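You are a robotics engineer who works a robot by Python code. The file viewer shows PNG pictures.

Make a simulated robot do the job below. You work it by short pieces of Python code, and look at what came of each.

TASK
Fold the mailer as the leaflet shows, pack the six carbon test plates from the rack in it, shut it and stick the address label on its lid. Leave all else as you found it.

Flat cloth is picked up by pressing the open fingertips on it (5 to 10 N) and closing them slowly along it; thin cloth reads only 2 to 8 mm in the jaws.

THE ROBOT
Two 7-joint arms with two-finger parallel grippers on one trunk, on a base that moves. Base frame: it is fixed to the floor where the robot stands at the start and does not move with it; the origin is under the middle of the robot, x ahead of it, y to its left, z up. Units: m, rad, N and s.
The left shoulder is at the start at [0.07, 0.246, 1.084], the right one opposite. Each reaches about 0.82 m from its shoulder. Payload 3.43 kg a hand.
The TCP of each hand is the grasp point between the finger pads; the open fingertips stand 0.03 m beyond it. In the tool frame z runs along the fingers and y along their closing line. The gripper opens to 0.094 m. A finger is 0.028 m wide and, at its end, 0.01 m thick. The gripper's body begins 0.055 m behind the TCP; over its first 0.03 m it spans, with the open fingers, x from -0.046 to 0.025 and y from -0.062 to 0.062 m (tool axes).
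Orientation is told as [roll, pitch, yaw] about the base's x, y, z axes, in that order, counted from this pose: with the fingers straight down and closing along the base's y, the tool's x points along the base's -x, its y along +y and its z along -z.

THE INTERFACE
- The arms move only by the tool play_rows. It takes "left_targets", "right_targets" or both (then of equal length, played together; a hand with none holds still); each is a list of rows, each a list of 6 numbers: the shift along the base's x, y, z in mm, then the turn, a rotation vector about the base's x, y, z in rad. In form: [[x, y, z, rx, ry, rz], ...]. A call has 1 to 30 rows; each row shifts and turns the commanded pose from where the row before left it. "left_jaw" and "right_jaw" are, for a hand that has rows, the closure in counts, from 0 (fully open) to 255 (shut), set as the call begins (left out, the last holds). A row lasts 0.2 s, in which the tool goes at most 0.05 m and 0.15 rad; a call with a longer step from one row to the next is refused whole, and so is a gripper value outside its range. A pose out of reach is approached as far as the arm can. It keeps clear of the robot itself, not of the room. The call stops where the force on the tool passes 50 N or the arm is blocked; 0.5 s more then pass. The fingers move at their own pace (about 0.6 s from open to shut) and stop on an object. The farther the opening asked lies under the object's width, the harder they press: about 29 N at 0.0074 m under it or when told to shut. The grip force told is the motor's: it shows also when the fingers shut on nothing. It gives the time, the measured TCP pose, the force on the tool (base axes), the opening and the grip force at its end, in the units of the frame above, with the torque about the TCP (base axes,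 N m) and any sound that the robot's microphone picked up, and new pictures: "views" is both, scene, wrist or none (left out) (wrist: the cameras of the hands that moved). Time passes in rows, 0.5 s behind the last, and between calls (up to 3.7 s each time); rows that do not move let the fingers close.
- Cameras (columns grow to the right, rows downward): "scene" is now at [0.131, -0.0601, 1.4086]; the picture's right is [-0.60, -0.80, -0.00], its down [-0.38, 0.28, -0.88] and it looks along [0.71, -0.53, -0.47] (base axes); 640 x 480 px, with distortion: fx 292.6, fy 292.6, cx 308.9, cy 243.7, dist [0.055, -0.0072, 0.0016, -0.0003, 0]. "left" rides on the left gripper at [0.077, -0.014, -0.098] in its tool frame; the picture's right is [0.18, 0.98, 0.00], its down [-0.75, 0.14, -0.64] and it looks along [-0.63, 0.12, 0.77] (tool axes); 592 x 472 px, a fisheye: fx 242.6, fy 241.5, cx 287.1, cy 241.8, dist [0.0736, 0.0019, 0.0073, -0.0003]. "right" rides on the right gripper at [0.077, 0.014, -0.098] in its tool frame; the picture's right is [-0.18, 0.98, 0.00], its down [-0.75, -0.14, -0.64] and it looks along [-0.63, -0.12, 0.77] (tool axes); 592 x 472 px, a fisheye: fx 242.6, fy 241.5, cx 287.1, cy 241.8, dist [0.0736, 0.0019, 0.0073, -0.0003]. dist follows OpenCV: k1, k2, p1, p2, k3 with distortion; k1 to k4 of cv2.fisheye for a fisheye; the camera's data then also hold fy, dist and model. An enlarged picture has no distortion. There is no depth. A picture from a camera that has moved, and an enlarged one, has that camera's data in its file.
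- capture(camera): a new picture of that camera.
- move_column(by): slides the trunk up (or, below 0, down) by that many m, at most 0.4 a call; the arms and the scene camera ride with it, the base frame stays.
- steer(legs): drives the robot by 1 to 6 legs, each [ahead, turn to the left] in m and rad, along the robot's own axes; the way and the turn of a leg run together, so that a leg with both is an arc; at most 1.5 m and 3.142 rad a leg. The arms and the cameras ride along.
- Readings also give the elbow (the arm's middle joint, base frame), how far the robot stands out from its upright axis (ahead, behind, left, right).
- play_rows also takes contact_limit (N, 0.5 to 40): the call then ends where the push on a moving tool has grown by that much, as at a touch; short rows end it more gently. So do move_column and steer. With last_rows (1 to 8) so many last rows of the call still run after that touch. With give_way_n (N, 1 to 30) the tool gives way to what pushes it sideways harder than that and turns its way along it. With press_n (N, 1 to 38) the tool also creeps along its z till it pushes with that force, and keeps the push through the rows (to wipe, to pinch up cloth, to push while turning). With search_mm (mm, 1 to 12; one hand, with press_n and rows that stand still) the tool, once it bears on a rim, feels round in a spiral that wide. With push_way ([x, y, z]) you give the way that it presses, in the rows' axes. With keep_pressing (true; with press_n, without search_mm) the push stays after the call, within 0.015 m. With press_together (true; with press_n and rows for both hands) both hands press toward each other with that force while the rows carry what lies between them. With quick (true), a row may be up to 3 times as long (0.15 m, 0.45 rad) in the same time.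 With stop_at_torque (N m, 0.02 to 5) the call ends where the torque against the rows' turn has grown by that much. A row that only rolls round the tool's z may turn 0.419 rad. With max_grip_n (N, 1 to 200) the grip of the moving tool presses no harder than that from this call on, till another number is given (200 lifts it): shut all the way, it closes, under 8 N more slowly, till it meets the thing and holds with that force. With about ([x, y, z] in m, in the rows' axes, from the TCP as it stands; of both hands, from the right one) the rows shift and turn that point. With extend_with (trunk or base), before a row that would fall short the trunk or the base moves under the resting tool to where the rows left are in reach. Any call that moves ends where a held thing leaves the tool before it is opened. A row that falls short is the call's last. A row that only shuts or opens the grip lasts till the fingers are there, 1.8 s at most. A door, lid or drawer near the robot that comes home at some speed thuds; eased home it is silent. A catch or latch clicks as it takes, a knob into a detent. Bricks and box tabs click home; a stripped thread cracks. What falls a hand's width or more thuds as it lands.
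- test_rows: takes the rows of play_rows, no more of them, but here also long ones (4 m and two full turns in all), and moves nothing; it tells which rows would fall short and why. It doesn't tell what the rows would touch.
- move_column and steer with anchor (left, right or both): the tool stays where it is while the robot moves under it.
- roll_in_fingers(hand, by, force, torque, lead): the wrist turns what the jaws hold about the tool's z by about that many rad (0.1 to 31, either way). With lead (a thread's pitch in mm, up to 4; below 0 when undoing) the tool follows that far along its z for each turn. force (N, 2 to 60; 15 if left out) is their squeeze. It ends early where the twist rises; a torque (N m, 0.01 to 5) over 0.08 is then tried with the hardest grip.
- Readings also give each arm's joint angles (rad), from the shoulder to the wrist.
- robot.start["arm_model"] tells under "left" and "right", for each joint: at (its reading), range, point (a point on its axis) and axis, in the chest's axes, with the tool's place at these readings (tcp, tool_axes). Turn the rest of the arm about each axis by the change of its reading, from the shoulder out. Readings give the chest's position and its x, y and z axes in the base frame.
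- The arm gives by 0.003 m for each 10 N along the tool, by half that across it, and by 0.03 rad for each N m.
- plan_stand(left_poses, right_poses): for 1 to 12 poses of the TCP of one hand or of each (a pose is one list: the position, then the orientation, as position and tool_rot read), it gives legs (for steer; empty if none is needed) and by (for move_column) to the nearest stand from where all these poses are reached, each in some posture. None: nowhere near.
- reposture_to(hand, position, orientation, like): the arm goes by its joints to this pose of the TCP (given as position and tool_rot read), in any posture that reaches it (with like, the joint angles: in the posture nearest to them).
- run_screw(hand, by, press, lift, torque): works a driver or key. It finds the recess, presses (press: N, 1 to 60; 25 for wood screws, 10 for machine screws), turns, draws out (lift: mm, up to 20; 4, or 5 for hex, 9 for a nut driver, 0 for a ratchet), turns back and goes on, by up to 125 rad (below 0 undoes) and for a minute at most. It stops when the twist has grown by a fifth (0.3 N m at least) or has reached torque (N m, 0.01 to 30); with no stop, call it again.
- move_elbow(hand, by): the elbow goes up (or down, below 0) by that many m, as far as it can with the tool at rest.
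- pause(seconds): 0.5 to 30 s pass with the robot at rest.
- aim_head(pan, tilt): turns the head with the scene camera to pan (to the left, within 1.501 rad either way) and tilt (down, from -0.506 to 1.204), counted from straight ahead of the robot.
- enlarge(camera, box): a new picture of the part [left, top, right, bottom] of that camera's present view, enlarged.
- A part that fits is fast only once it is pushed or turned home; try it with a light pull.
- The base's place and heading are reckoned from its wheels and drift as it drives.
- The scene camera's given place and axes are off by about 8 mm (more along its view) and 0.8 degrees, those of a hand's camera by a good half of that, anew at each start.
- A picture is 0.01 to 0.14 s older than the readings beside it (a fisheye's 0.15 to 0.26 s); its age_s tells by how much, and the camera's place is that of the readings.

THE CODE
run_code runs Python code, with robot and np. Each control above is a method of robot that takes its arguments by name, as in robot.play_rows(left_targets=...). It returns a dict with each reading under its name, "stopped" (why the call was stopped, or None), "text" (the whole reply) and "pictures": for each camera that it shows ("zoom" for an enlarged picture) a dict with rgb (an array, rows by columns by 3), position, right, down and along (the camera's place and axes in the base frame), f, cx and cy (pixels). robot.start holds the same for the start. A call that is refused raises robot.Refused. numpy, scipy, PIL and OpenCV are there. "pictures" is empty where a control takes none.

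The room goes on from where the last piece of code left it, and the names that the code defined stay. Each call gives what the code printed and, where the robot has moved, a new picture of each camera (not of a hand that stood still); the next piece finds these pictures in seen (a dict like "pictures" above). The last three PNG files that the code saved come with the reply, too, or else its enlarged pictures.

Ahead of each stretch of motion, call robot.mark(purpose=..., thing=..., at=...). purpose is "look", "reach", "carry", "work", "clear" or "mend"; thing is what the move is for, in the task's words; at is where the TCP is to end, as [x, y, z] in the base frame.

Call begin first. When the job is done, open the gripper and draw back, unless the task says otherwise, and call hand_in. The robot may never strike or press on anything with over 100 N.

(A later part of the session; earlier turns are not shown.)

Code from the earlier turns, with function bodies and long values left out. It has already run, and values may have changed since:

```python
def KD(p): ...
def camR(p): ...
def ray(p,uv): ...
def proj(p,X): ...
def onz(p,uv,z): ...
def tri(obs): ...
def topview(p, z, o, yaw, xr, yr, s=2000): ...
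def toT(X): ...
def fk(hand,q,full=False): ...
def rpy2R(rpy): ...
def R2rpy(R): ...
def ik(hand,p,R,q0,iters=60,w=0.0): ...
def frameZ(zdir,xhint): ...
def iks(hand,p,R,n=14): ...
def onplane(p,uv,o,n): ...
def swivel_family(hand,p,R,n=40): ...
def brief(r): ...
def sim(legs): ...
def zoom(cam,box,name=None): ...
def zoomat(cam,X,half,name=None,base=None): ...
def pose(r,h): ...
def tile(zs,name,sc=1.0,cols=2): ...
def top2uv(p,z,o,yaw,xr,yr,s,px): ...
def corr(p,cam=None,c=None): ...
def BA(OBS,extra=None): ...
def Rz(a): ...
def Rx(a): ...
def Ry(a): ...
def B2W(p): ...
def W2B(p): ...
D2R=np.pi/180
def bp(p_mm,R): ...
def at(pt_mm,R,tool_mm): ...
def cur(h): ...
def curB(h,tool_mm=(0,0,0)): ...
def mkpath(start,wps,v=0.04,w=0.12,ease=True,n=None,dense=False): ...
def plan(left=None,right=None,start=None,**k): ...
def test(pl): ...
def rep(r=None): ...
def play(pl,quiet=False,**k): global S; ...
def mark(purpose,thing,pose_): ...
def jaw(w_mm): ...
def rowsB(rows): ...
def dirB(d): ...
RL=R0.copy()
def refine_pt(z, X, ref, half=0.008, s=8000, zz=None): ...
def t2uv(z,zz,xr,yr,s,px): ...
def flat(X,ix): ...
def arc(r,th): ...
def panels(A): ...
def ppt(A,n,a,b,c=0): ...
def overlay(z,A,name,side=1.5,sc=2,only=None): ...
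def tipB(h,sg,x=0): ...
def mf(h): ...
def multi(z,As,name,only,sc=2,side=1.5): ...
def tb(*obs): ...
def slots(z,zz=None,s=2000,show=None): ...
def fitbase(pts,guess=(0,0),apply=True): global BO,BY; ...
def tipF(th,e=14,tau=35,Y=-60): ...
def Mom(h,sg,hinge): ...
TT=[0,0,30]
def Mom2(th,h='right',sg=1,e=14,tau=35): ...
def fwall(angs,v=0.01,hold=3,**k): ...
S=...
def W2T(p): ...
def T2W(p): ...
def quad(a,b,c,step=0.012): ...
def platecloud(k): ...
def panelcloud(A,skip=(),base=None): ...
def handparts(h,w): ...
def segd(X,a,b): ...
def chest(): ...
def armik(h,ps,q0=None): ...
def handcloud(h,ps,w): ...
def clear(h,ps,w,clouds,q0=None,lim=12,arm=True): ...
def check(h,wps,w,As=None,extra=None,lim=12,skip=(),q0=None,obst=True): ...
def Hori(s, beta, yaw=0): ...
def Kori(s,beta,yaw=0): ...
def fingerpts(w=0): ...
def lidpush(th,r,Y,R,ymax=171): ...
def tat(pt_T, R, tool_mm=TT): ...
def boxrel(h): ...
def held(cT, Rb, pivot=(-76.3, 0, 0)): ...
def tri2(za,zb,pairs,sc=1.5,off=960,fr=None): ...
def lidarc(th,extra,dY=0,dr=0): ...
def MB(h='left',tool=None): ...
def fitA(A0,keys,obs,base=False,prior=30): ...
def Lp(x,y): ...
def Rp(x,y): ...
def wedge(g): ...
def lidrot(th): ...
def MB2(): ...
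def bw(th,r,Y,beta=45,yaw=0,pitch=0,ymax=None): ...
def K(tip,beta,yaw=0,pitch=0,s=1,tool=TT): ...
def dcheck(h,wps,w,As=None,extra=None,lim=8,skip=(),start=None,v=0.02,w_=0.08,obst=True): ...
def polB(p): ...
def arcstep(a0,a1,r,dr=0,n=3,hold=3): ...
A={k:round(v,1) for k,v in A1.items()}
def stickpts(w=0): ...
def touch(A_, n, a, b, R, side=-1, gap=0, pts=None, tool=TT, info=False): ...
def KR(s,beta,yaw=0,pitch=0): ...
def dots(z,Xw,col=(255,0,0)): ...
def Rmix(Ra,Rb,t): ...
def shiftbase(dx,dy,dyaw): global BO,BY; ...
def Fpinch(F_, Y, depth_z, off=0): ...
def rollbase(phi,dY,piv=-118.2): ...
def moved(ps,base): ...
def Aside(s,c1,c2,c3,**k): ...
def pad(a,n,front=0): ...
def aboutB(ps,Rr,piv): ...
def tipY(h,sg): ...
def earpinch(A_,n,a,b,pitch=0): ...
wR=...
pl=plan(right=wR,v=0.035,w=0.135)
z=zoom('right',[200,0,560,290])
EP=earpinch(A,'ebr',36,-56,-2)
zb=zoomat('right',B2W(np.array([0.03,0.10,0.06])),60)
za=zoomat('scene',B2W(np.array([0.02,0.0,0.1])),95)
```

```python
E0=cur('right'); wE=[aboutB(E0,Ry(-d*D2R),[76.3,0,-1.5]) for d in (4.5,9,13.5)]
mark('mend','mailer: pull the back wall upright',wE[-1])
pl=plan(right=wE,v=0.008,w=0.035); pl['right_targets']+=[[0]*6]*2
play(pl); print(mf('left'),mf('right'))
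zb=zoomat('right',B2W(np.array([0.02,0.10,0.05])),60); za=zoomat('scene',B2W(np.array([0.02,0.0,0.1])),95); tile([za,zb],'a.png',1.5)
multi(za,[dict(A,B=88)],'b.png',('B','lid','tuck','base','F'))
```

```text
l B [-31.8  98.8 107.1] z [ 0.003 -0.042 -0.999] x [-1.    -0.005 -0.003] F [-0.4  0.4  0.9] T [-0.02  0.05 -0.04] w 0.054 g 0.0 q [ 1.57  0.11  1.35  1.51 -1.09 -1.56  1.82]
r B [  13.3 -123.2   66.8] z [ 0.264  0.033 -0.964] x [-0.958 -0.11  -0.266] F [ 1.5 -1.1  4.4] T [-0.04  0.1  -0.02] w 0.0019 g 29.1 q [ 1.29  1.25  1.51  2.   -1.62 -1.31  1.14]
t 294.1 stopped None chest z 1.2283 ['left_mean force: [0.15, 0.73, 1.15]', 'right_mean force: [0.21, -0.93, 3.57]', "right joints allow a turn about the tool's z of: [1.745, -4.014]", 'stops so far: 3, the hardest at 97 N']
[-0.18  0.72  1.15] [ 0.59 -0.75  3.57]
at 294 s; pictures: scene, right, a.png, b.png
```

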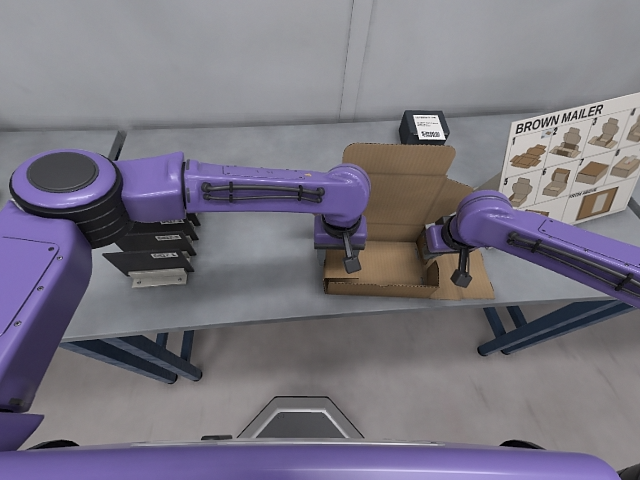

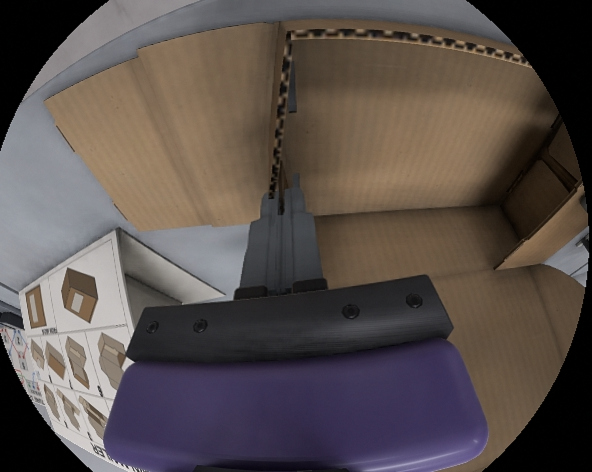

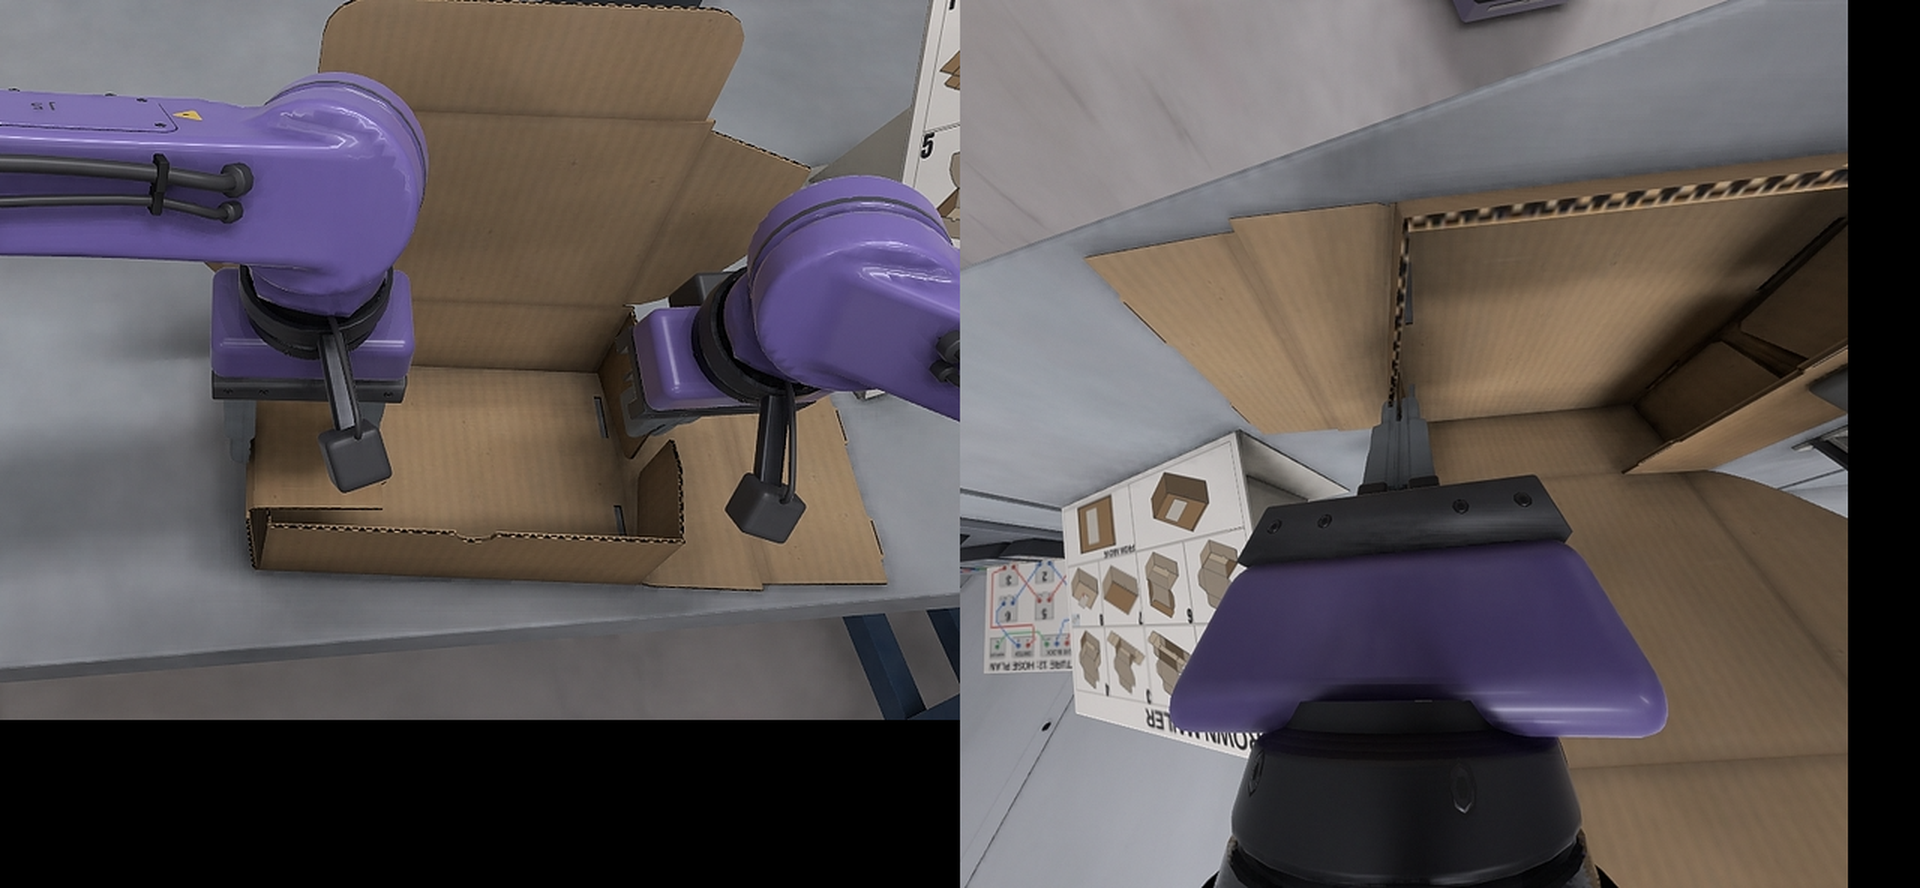

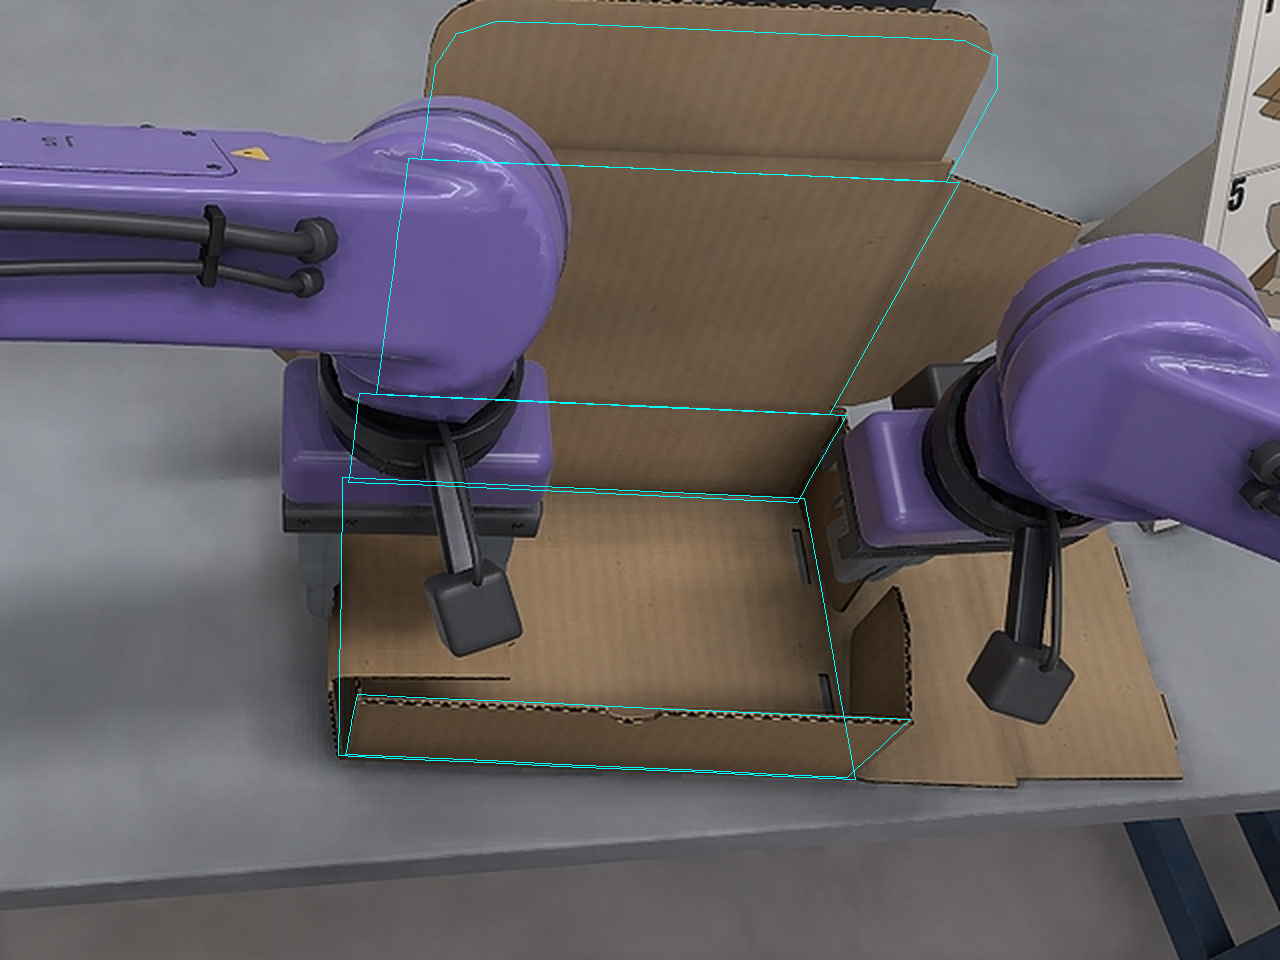

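```python
A.update(B=86,F=86)
def go(h,tip,R,v=0.008,hold=2,**k):
    pl=plan(**{h:[at(t,R,TT) for t in np.reshape(tip,(-1,3))]},v=v,w=0.05); pl[h+'_targets']+=[[0]*6]*hold
    play(pl,quiet=True,**k)
    print('tips',tipY(h,-1),tipY(h,1),'w',S[h+'_width'],'g',S[h+'_grasp_force'],'F',mf(h),'other',mf('left' if h=='right' else 'right'),S['stopped'],[l for l in S['text'].split('\n') if 'sound' in l or 'click' in l or 'hear' in l])
mark('work','mailer: roll the left inner wall down',at([-31,100,56],RL,TT))
go('left',[-31,100,56],RL,contact_limit=18)
zb=zoom('left',[130,30,480,300]); za=zoomat('scene',B2W(np.array([-0.03,0.07,0.06])),45); tile([za,zb],'a.png',1.5)
```

```text
tips [-30.5  73.3  69.4] [-30.7 127.6  69.4] w 0.0543 g 0.8 F [-0.72  2.2   1.6 ] other [ 0.33 -1.62  2.2 ] stopped in row 5 (left hand): the force on the tool changed by as much as was asked; the commanded pose now lies on the row's line, as far along as the tool got []
at 296 s; pictures: scene, left, a.png
```

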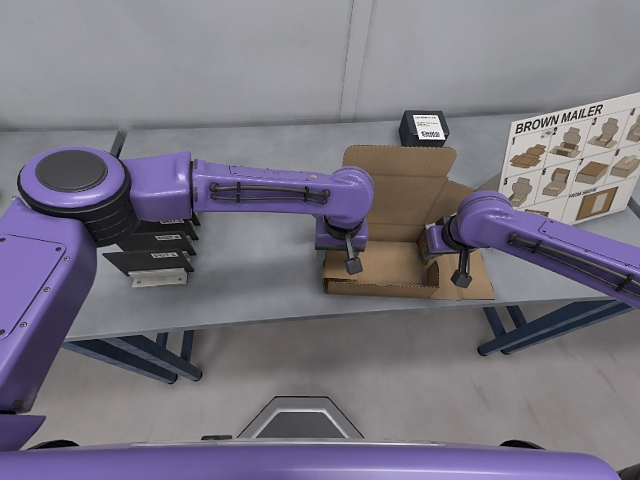

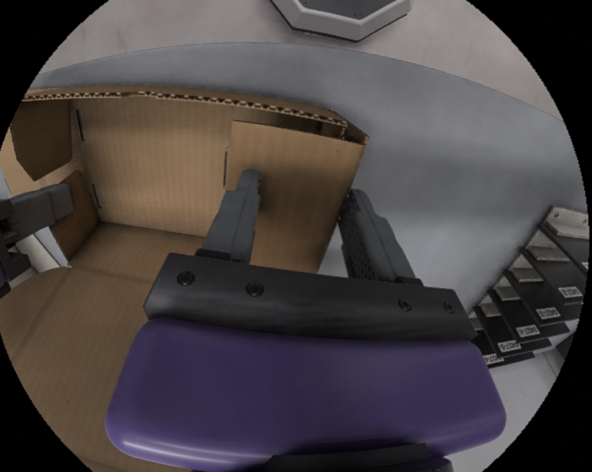

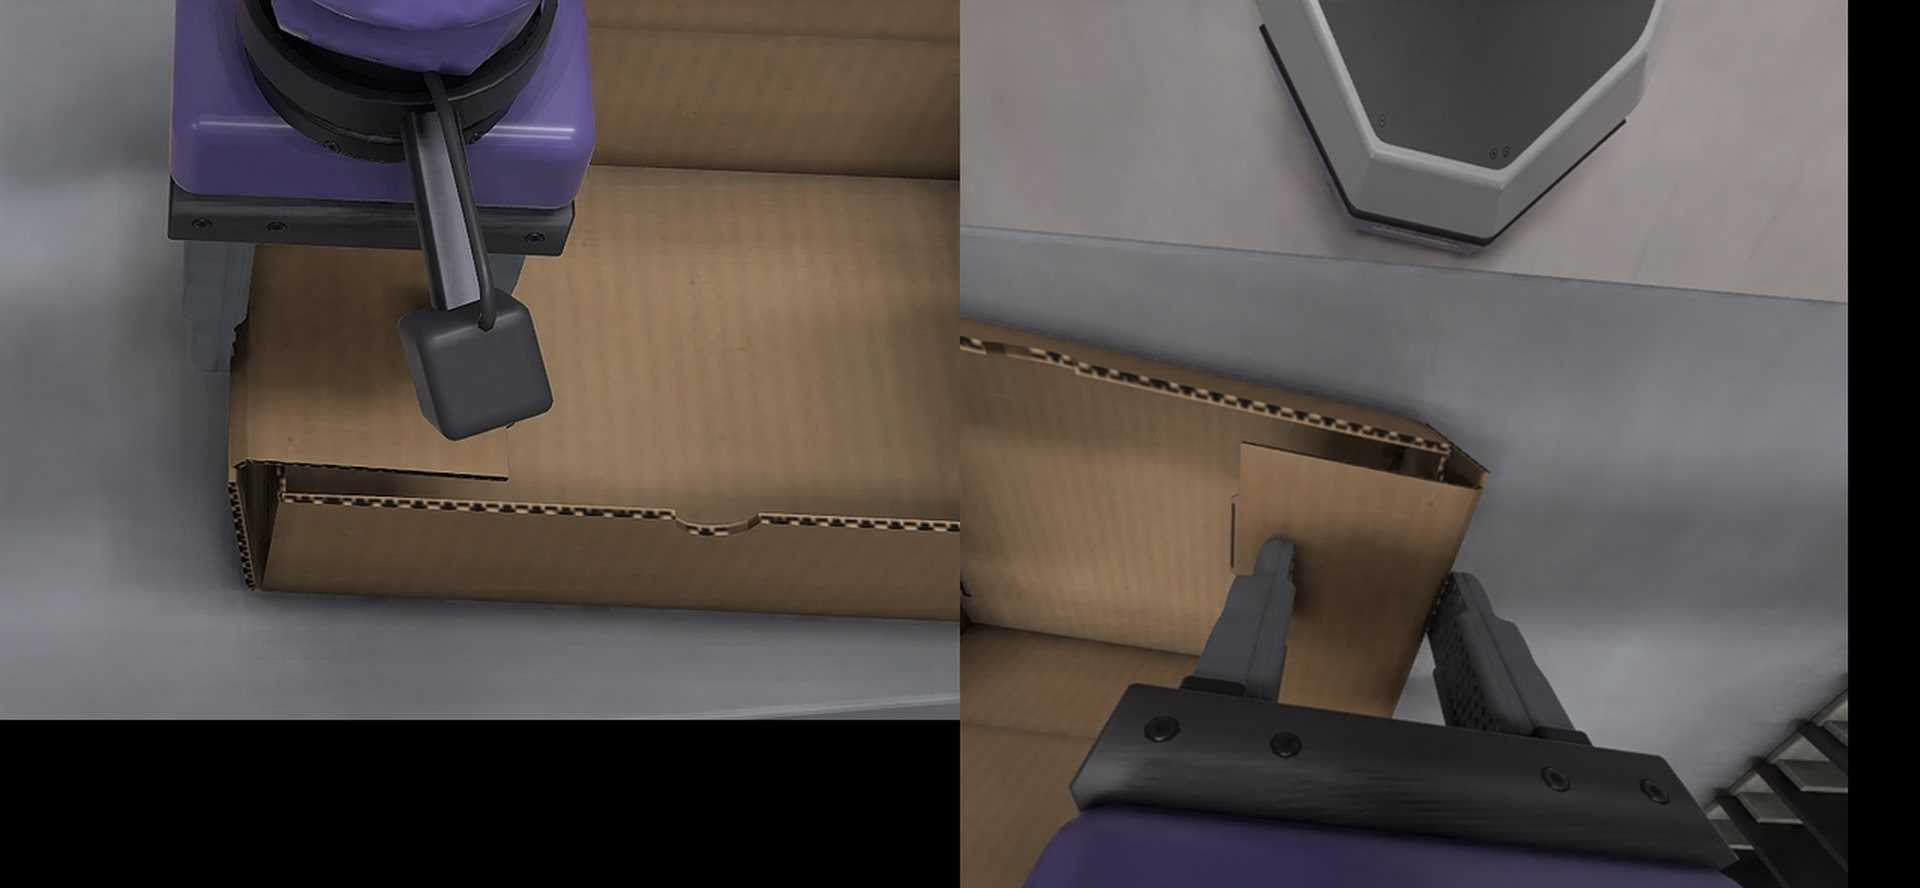

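```python
zb=zoom('left',[315,165,435,285]); za=zoomat('scene',B2W(np.array([-0.04,0.125,0.075])),16)
p_,R_=cur('left'); w_=S['left_width']*500
pts=np.array([[x,w_,z_] for x in (14,-14) for z_ in (30,12,0,-10,-20,-30)])
zb2=dict(zb,rgb=dots(zb,p_+pts@R_.T/1000)); tile([za,zb2],'a.png',1.5)
```

```text
at 296 s; pictures: a.png
```

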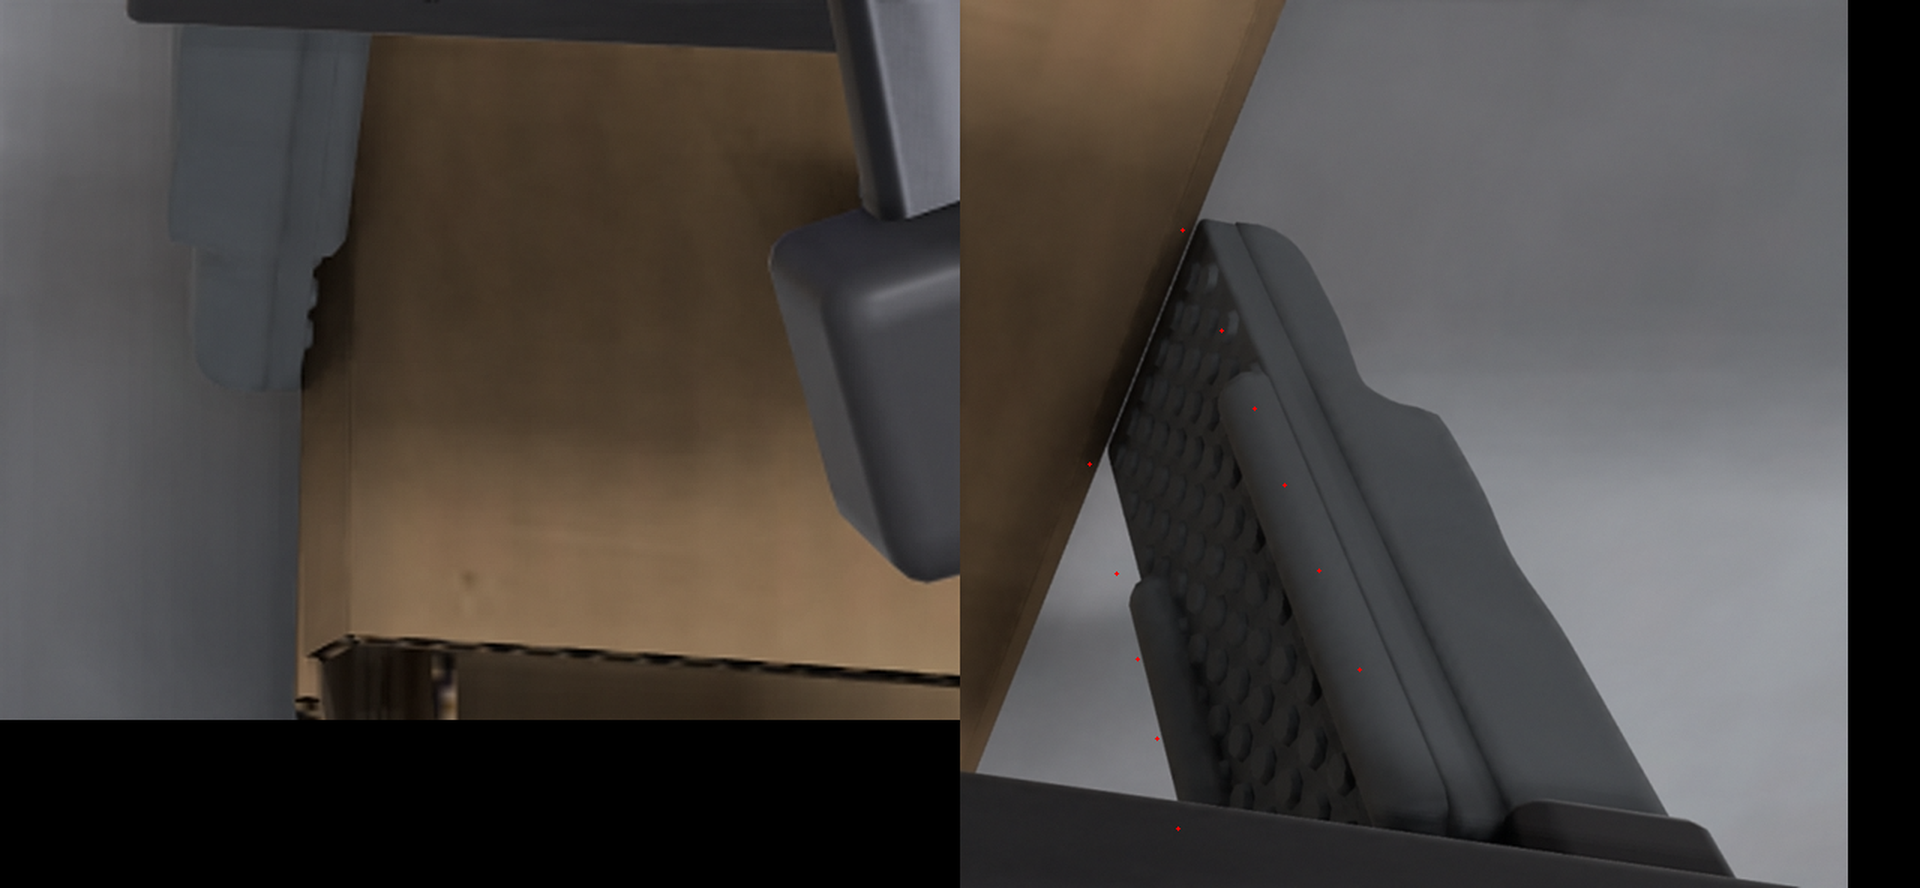

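```python
mark('work','mailer: roll the left inner wall down',at([-31,101,43],RL,TT))
pl=plan(left=[at([-31,101,43],RL,TT)],v=0.007); pl['left_targets']=[[0]*6]+pl['left_targets']+[[0]*6]*2
play(pl,quiet=True,left_jaw=jaw(67),contact_limit=18); print(tipY('left',-1),tipY('left',1),mf('left'),mf('right'),S['stopped'])
zb=zoom('left',[130,30,480,300]); za=zoomat('scene',B2W(np.array([-0.03,0.07,0.06])),45); tile([za,zb],'a.png',1.5)
```

```text
[-29.9  65.7  45.9] [-29.6 133.2  45.7] [ 1.07 -0.31  2.15] [-1.22 -0.22  2.83] None
at 298 s; pictures: scene, left, a.png
```

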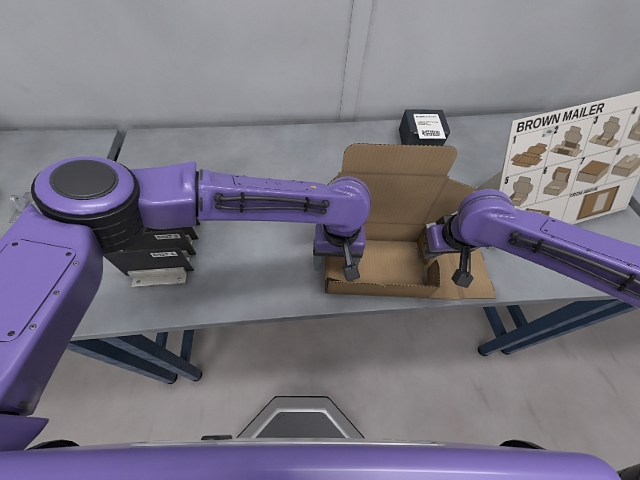

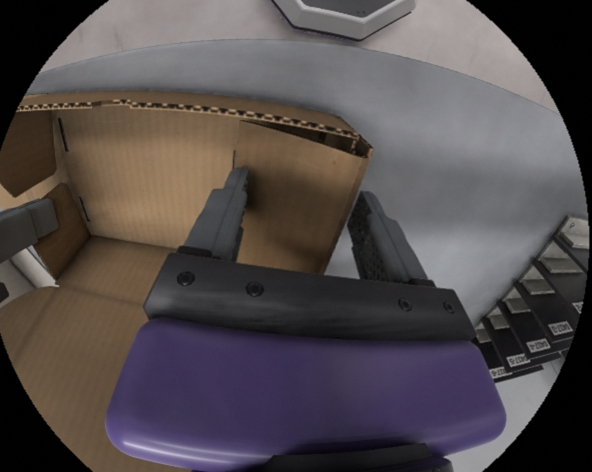

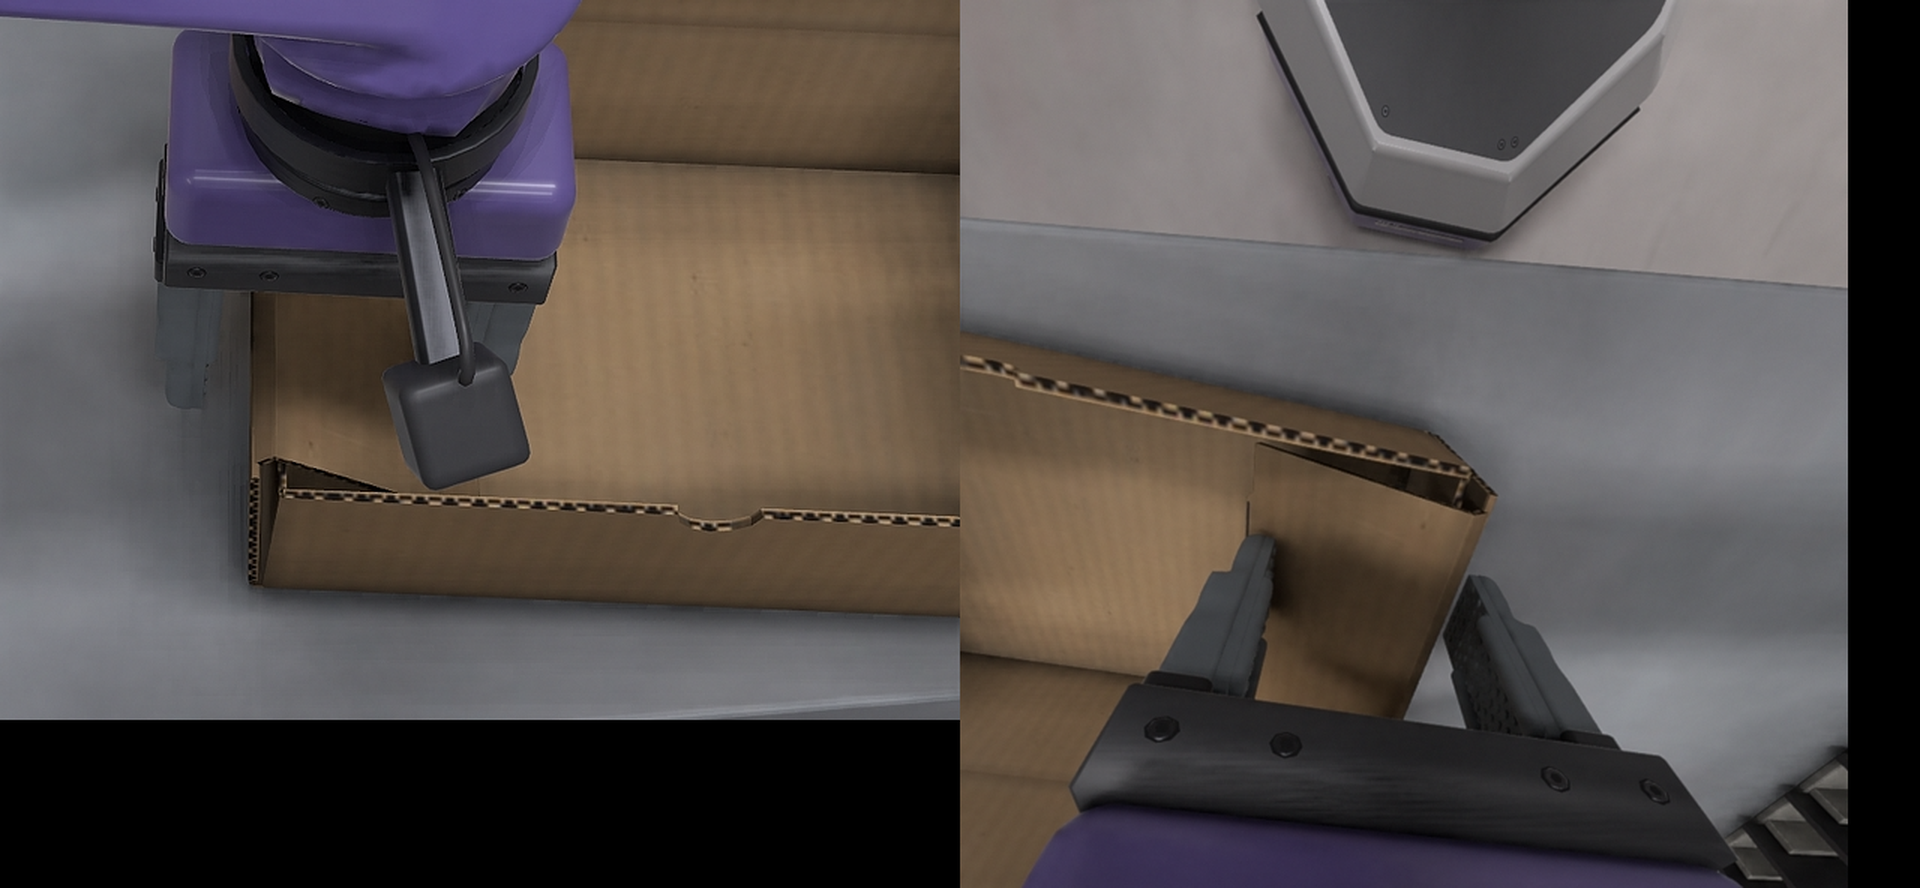

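```python
mark('work','mailer: press the left inner wall out against the ears',at([-30,114,22],RL,TT))
for w_,Y_,z_ in ((58,101.5,36),(46,106,29),(33,111,24)):
    go('left',[-30,Y_,z_],RL,v=0.005,hold=0,left_jaw=jaw(w_),contact_limit=20)
    if S['stopped']: break
zb=zoom('left',[200,60,460,290]); za=zoomat('scene',B2W(np.array([-0.05,0.09,0.05])),35); tile([za,zb],'a.png',1.5)
```

```text
tips [-31.2  72.8  34.2] [-31.1 131.3  34.2] w 0.0585 g 0.2 F [ 1.42 -0.43  1.4 ] other [-1.84 -0.1   2.8 ] None []
tips [-29.8  81.8  29.1] [-30.  128.2  29.1] w 0.0464 g 0.5 F [ 0.73 -1.98  0.8 ] other [-1.91  0.97  2.9 ] None []
tips [-29.4  94.6  24.3] [-29.4 127.4  24.3] w 0.0328 g 1.2 F [ 0.31 -2.73  2.6 ] other [-0.5 -0.8  3.5] None []
at 302 s; pictures: scene, left, a.png
```

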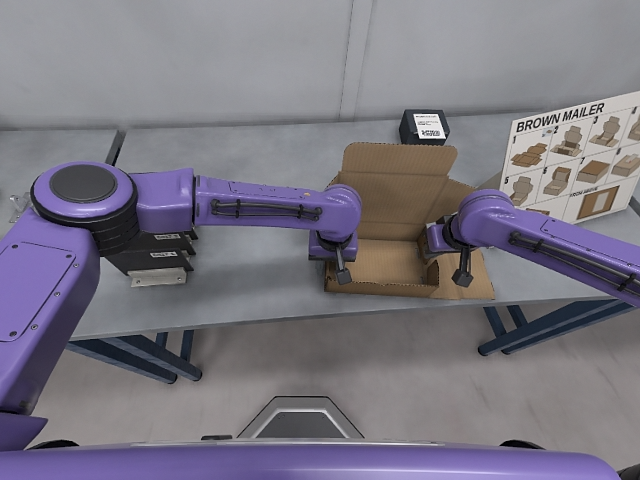

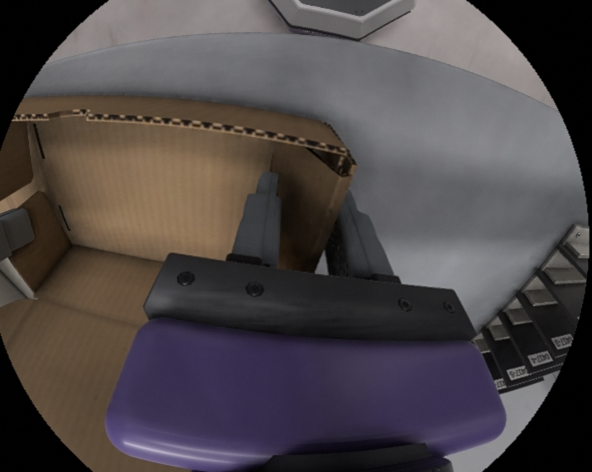

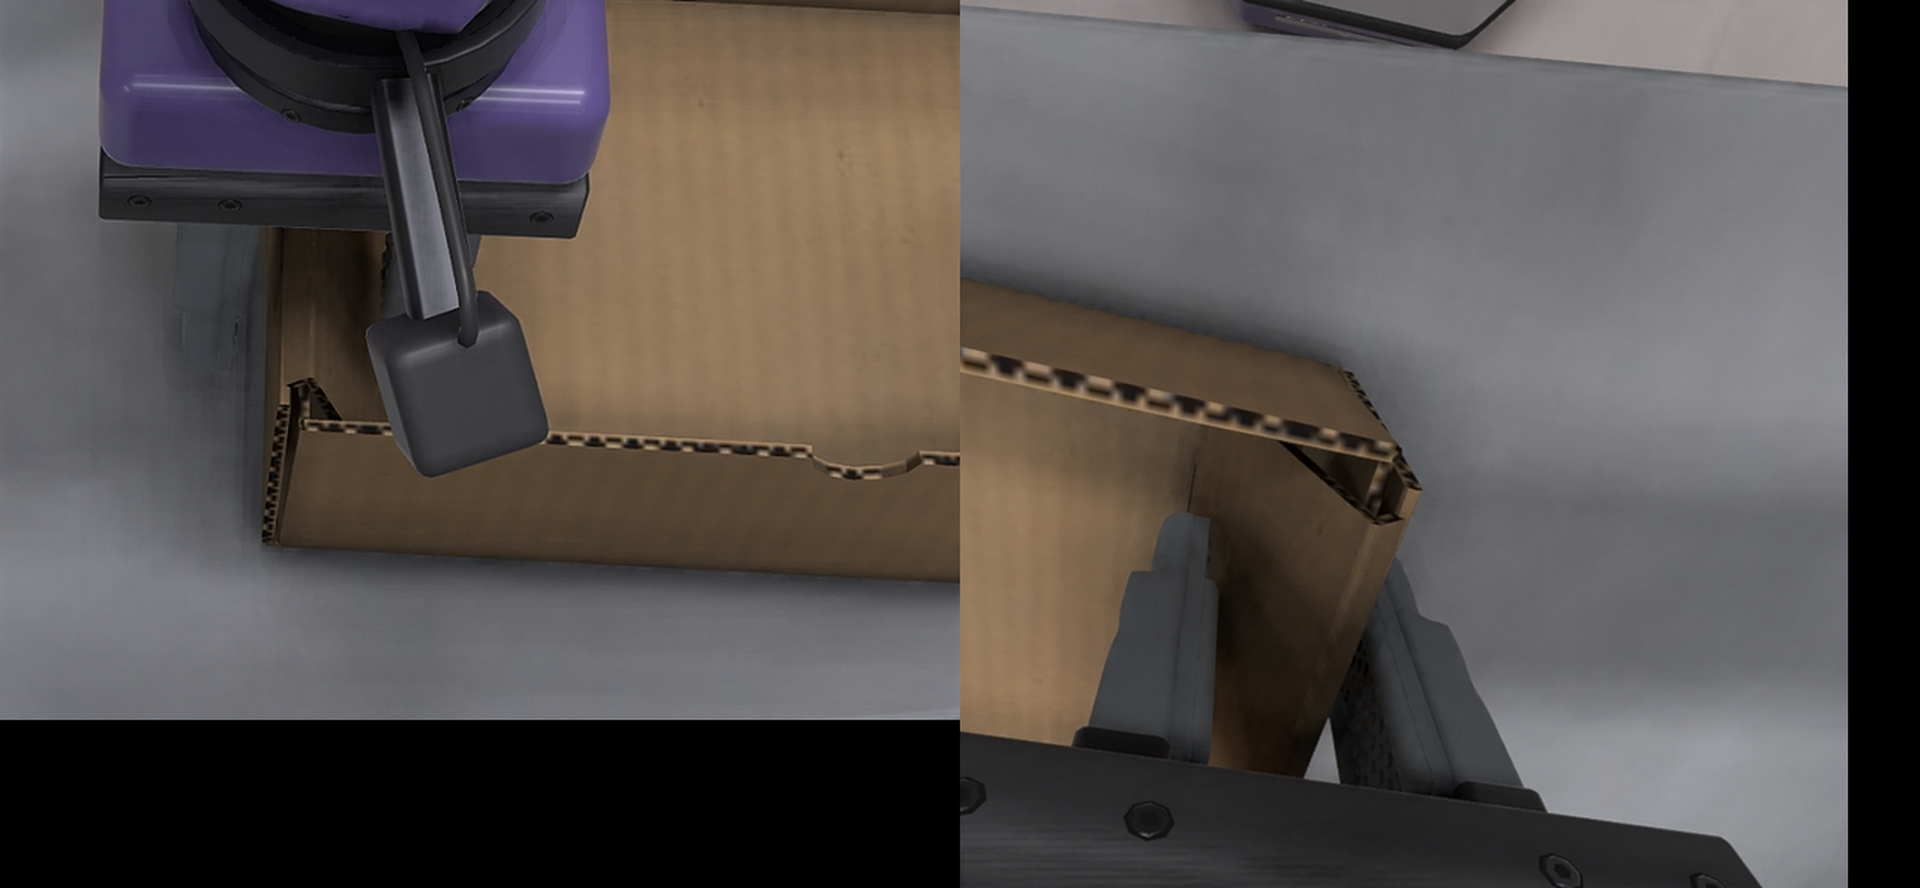

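```python
go('left',[-30,115,22],RL,v=0.004,hold=0,left_jaw=jaw(22),contact_limit=20); rep()
if not S['stopped']:
    play({'left_targets':[[0]*6]*3},left_jaw=255)
zb=zoom('left',[200,60,460,290]); za=zoomat('scene',B2W(np.array([-0.05,0.09,0.05])),35); zr=zoomat('right',B2W(np.array([0.02,0.10,0.02])),50); tile([za,zb,zr],'a.png',1.4)
```

```text
tips [-31.  104.3  23.1] [-30.9 126.7  23.1] w 0.0224 g 0.5 F [ 0.01 -2.1   2.4 ] other [0.25 1.34 3.4 ] None []
l B [-31.  115.6  53.1] z [ 0.002 -0.004 -1.   ] x [-1.     0.006 -0.002] F [ 0.  -2.1  2.4] T [-0.05  0.04  0.  ] w 0.0224 g 0.5 q [ 1.49  0.11  1.28  1.47 -1.19 -1.5   1.77]
r B [  12.5 -122.4   65.7] z [ 0.266  0.035 -0.963] x [-0.956 -0.114 -0.269] F [0.2 1.3 3.4] T [-0.03 -0.01  0.12] w 0.0019 g 29.2 q [ 1.28  1.25  1.51  2.   -1.62 -1.3   1.14]
t 303.4 stopped None chest z 1.231 ["left joints allow a turn about the tool's z of: [4.887, -1.745]", 'stops so far: 3, the hardest at 97 N']
l B [-31.6 117.   51.1] z [ 0.002 -0.002 -1.   ] x [-1.     0.006 -0.002] F [ 0.3 -0.2  1. ] T [ 0.   -0.03 -0.05] w 0.0135 g 29.0 q [ 1.48  0.1   1.28  1.46 -1.19 -1.5   1.77]
r B [  12.4 -122.1   65.6] z [ 0.267  0.036 -0.963] x [-0.956 -0.117 -0.27 ] F [-1.   2.3  3.2] T [-0.    0.12  0.15] w 0.0019 g 29.2 q [ 1.28  1.25  1.51  2.   -1.63 -1.3   1.14]
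t 304.4 stopped None chest z 1.2308 ['left_mean force: [-0.43, -1.54, 1.42]', 'right_mean force: [0.13, 1.82, 3.44]', "left joints allow a turn about the tool's z of: [4.887, -1.745]", 'stops so far: 3, the hardest at 97 N']
at 305 s; pictures: scene, left, a.png
```

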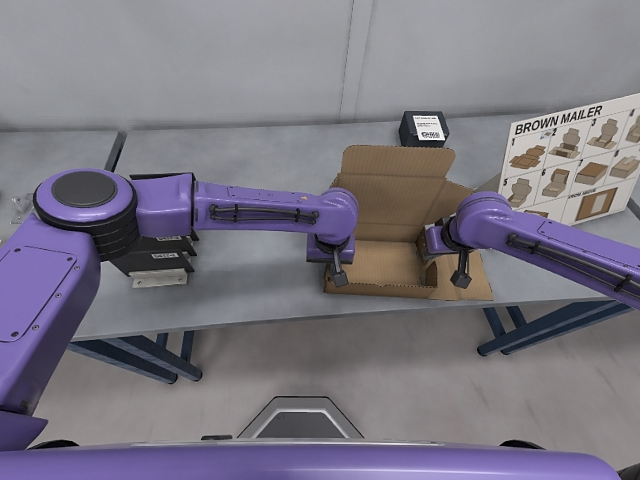

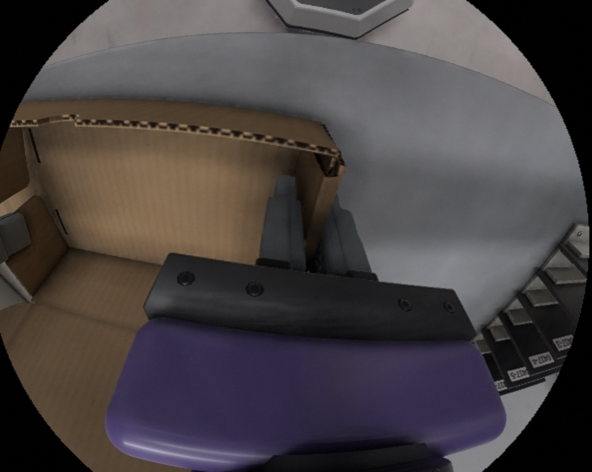

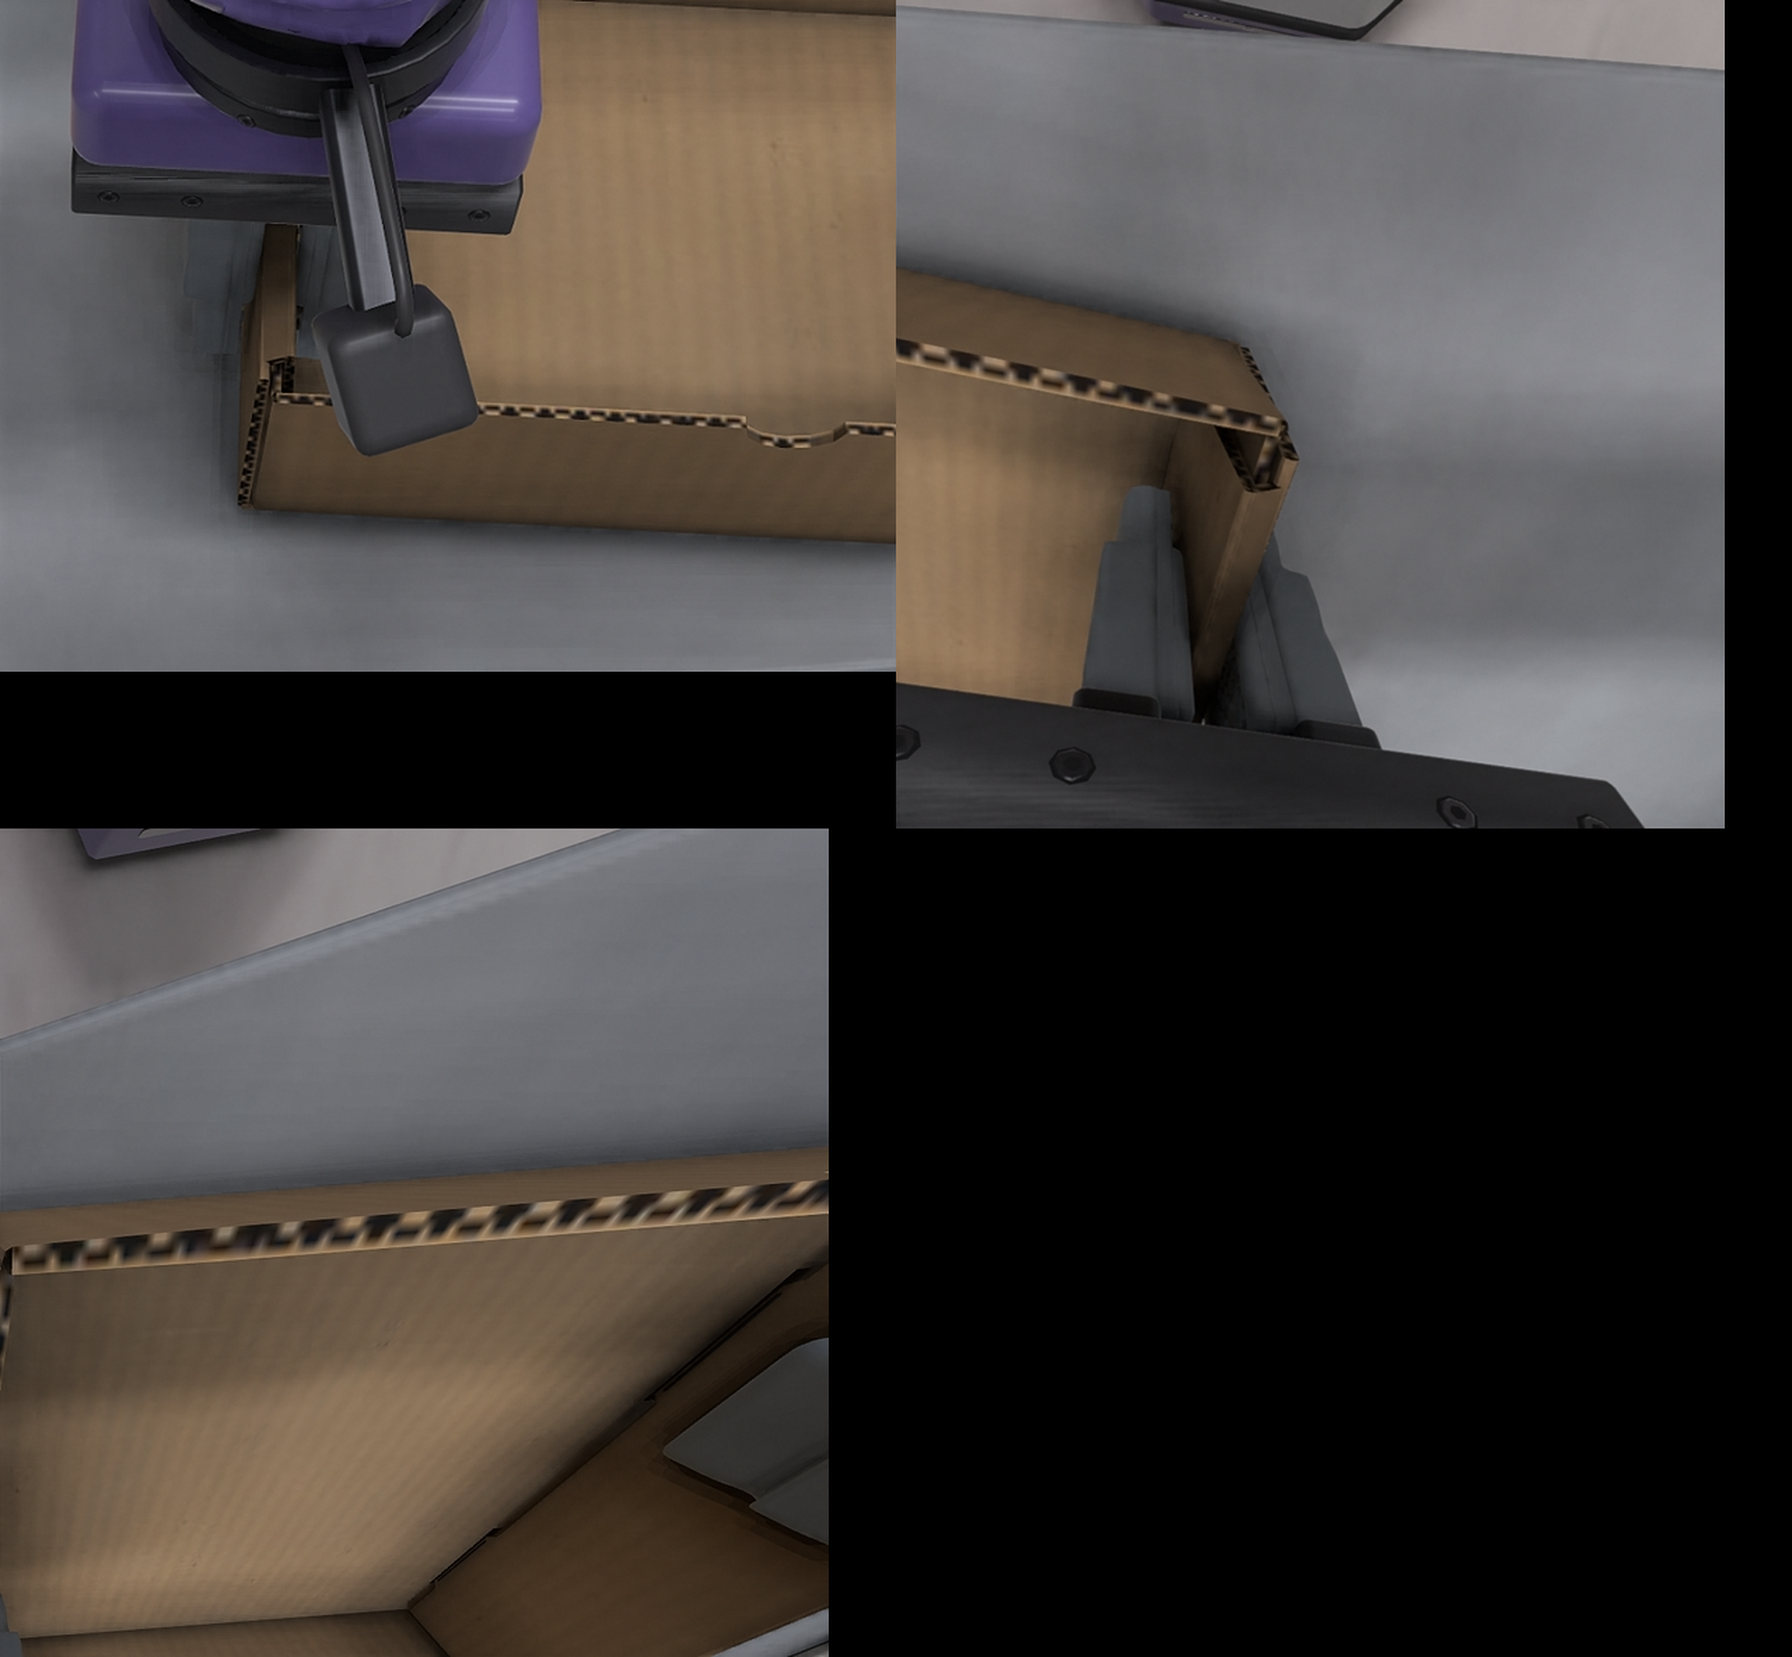

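```python
mark('work','mailer: press the left wall top down till the tabs click',at([-31,116,17],RL,TT))
play({'left_targets':[[0]*6]+[[0,0,-1.5,0,0,0]]*8+[[0]*6]*2},max_grip_n=15,left_jaw=255); print(mf('left'))
```

```text
l B [-29.5 116.5  49.3] z [ 0.006 -0.004 -1.   ] x [-1.     0.007 -0.006] F [-0.5  3.1 22.8] T [ 0.05 -0.02 -0.02] w 0.0129 g 15.2 q [ 1.48  0.1   1.27  1.45 -1.2  -1.48  1.76]
r B [  12.4 -122.    67.5] z [ 0.268  0.036 -0.963] x [-0.956 -0.112 -0.271] F [ 2.6 -0.8  0.4] T [ 0.01 -0.12 -0.02] w 0.0019 g 29.2 q [ 1.28  1.25  1.51  2.   -1.63 -1.3   1.14]
t 307.5 stopped None chest z 1.2306 ['left_mean force: [-0.01, 3.53, 22.74]', 'right_mean force: [1.89, -1.16, 0.93]', "left joints allow a turn about the tool's z of: [4.887, -1.745]", 'stops so far: 3, the hardest at 97 N']
[-1.54  3.18 22.74]
at 308 s; pictures: scene
```

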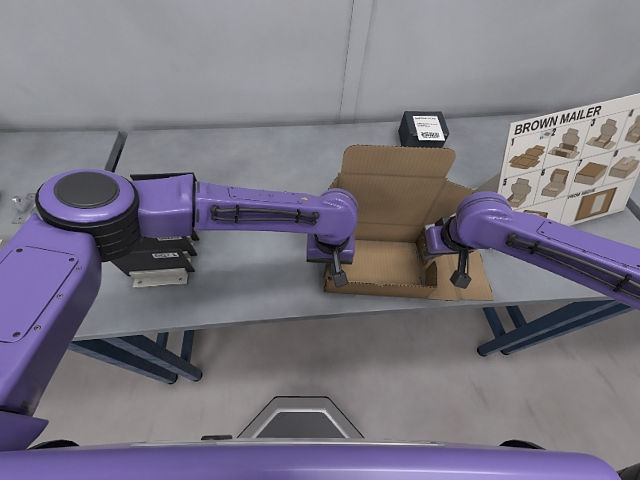

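```python
play({'left_targets':[[0,0,-1.5,0,0,0]]*4+[[0]*6]*6}); print(mf('left'))
zb=zoomat('left',B2W(np.array([-0.073,0.113,0.07])),25); za=zoomat('scene',B2W(np.array([-0.073,0.11,0.06])),14); zr=zoomat('right',B2W(np.array([0.02,0.11,0.0])),32); tile([za,zb,zr],'a.png',1.0,cols=3)
```

```text
l B [-30.5 117.6  42.7] z [ 0.006 -0.003 -1.   ] x [-1.     0.009 -0.006] F [-0.1  2.1 22.2] T [ 0.09 -0.01 -0.07] w 0.0128 g 15.1 q [ 1.48  0.09  1.26  1.44 -1.21 -1.48  1.75]
r B [  12.3 -122.    67.5] z [ 0.268  0.036 -0.963] x [-0.956 -0.112 -0.271] F [ 0.1 -0.   0.5] T [ 0.05 -0.08  0.04] w 0.0019 g 29.3 q [ 1.28  1.25  1.51  2.   -1.63 -1.3   1.14]
t 309.6 stopped None chest z 1.2306 ['left_mean force: [0.89, 2.27, 21.89]', 'right_mean force: [0.54, -0.42, 0.38]', "left joints allow a turn about the tool's z of: [4.712, -1.745]", 'stops so far: 3, the hardest at 97 N']
[-0.18  2.43 21.89]
at 310 s; pictures: scene, left, a.png
```

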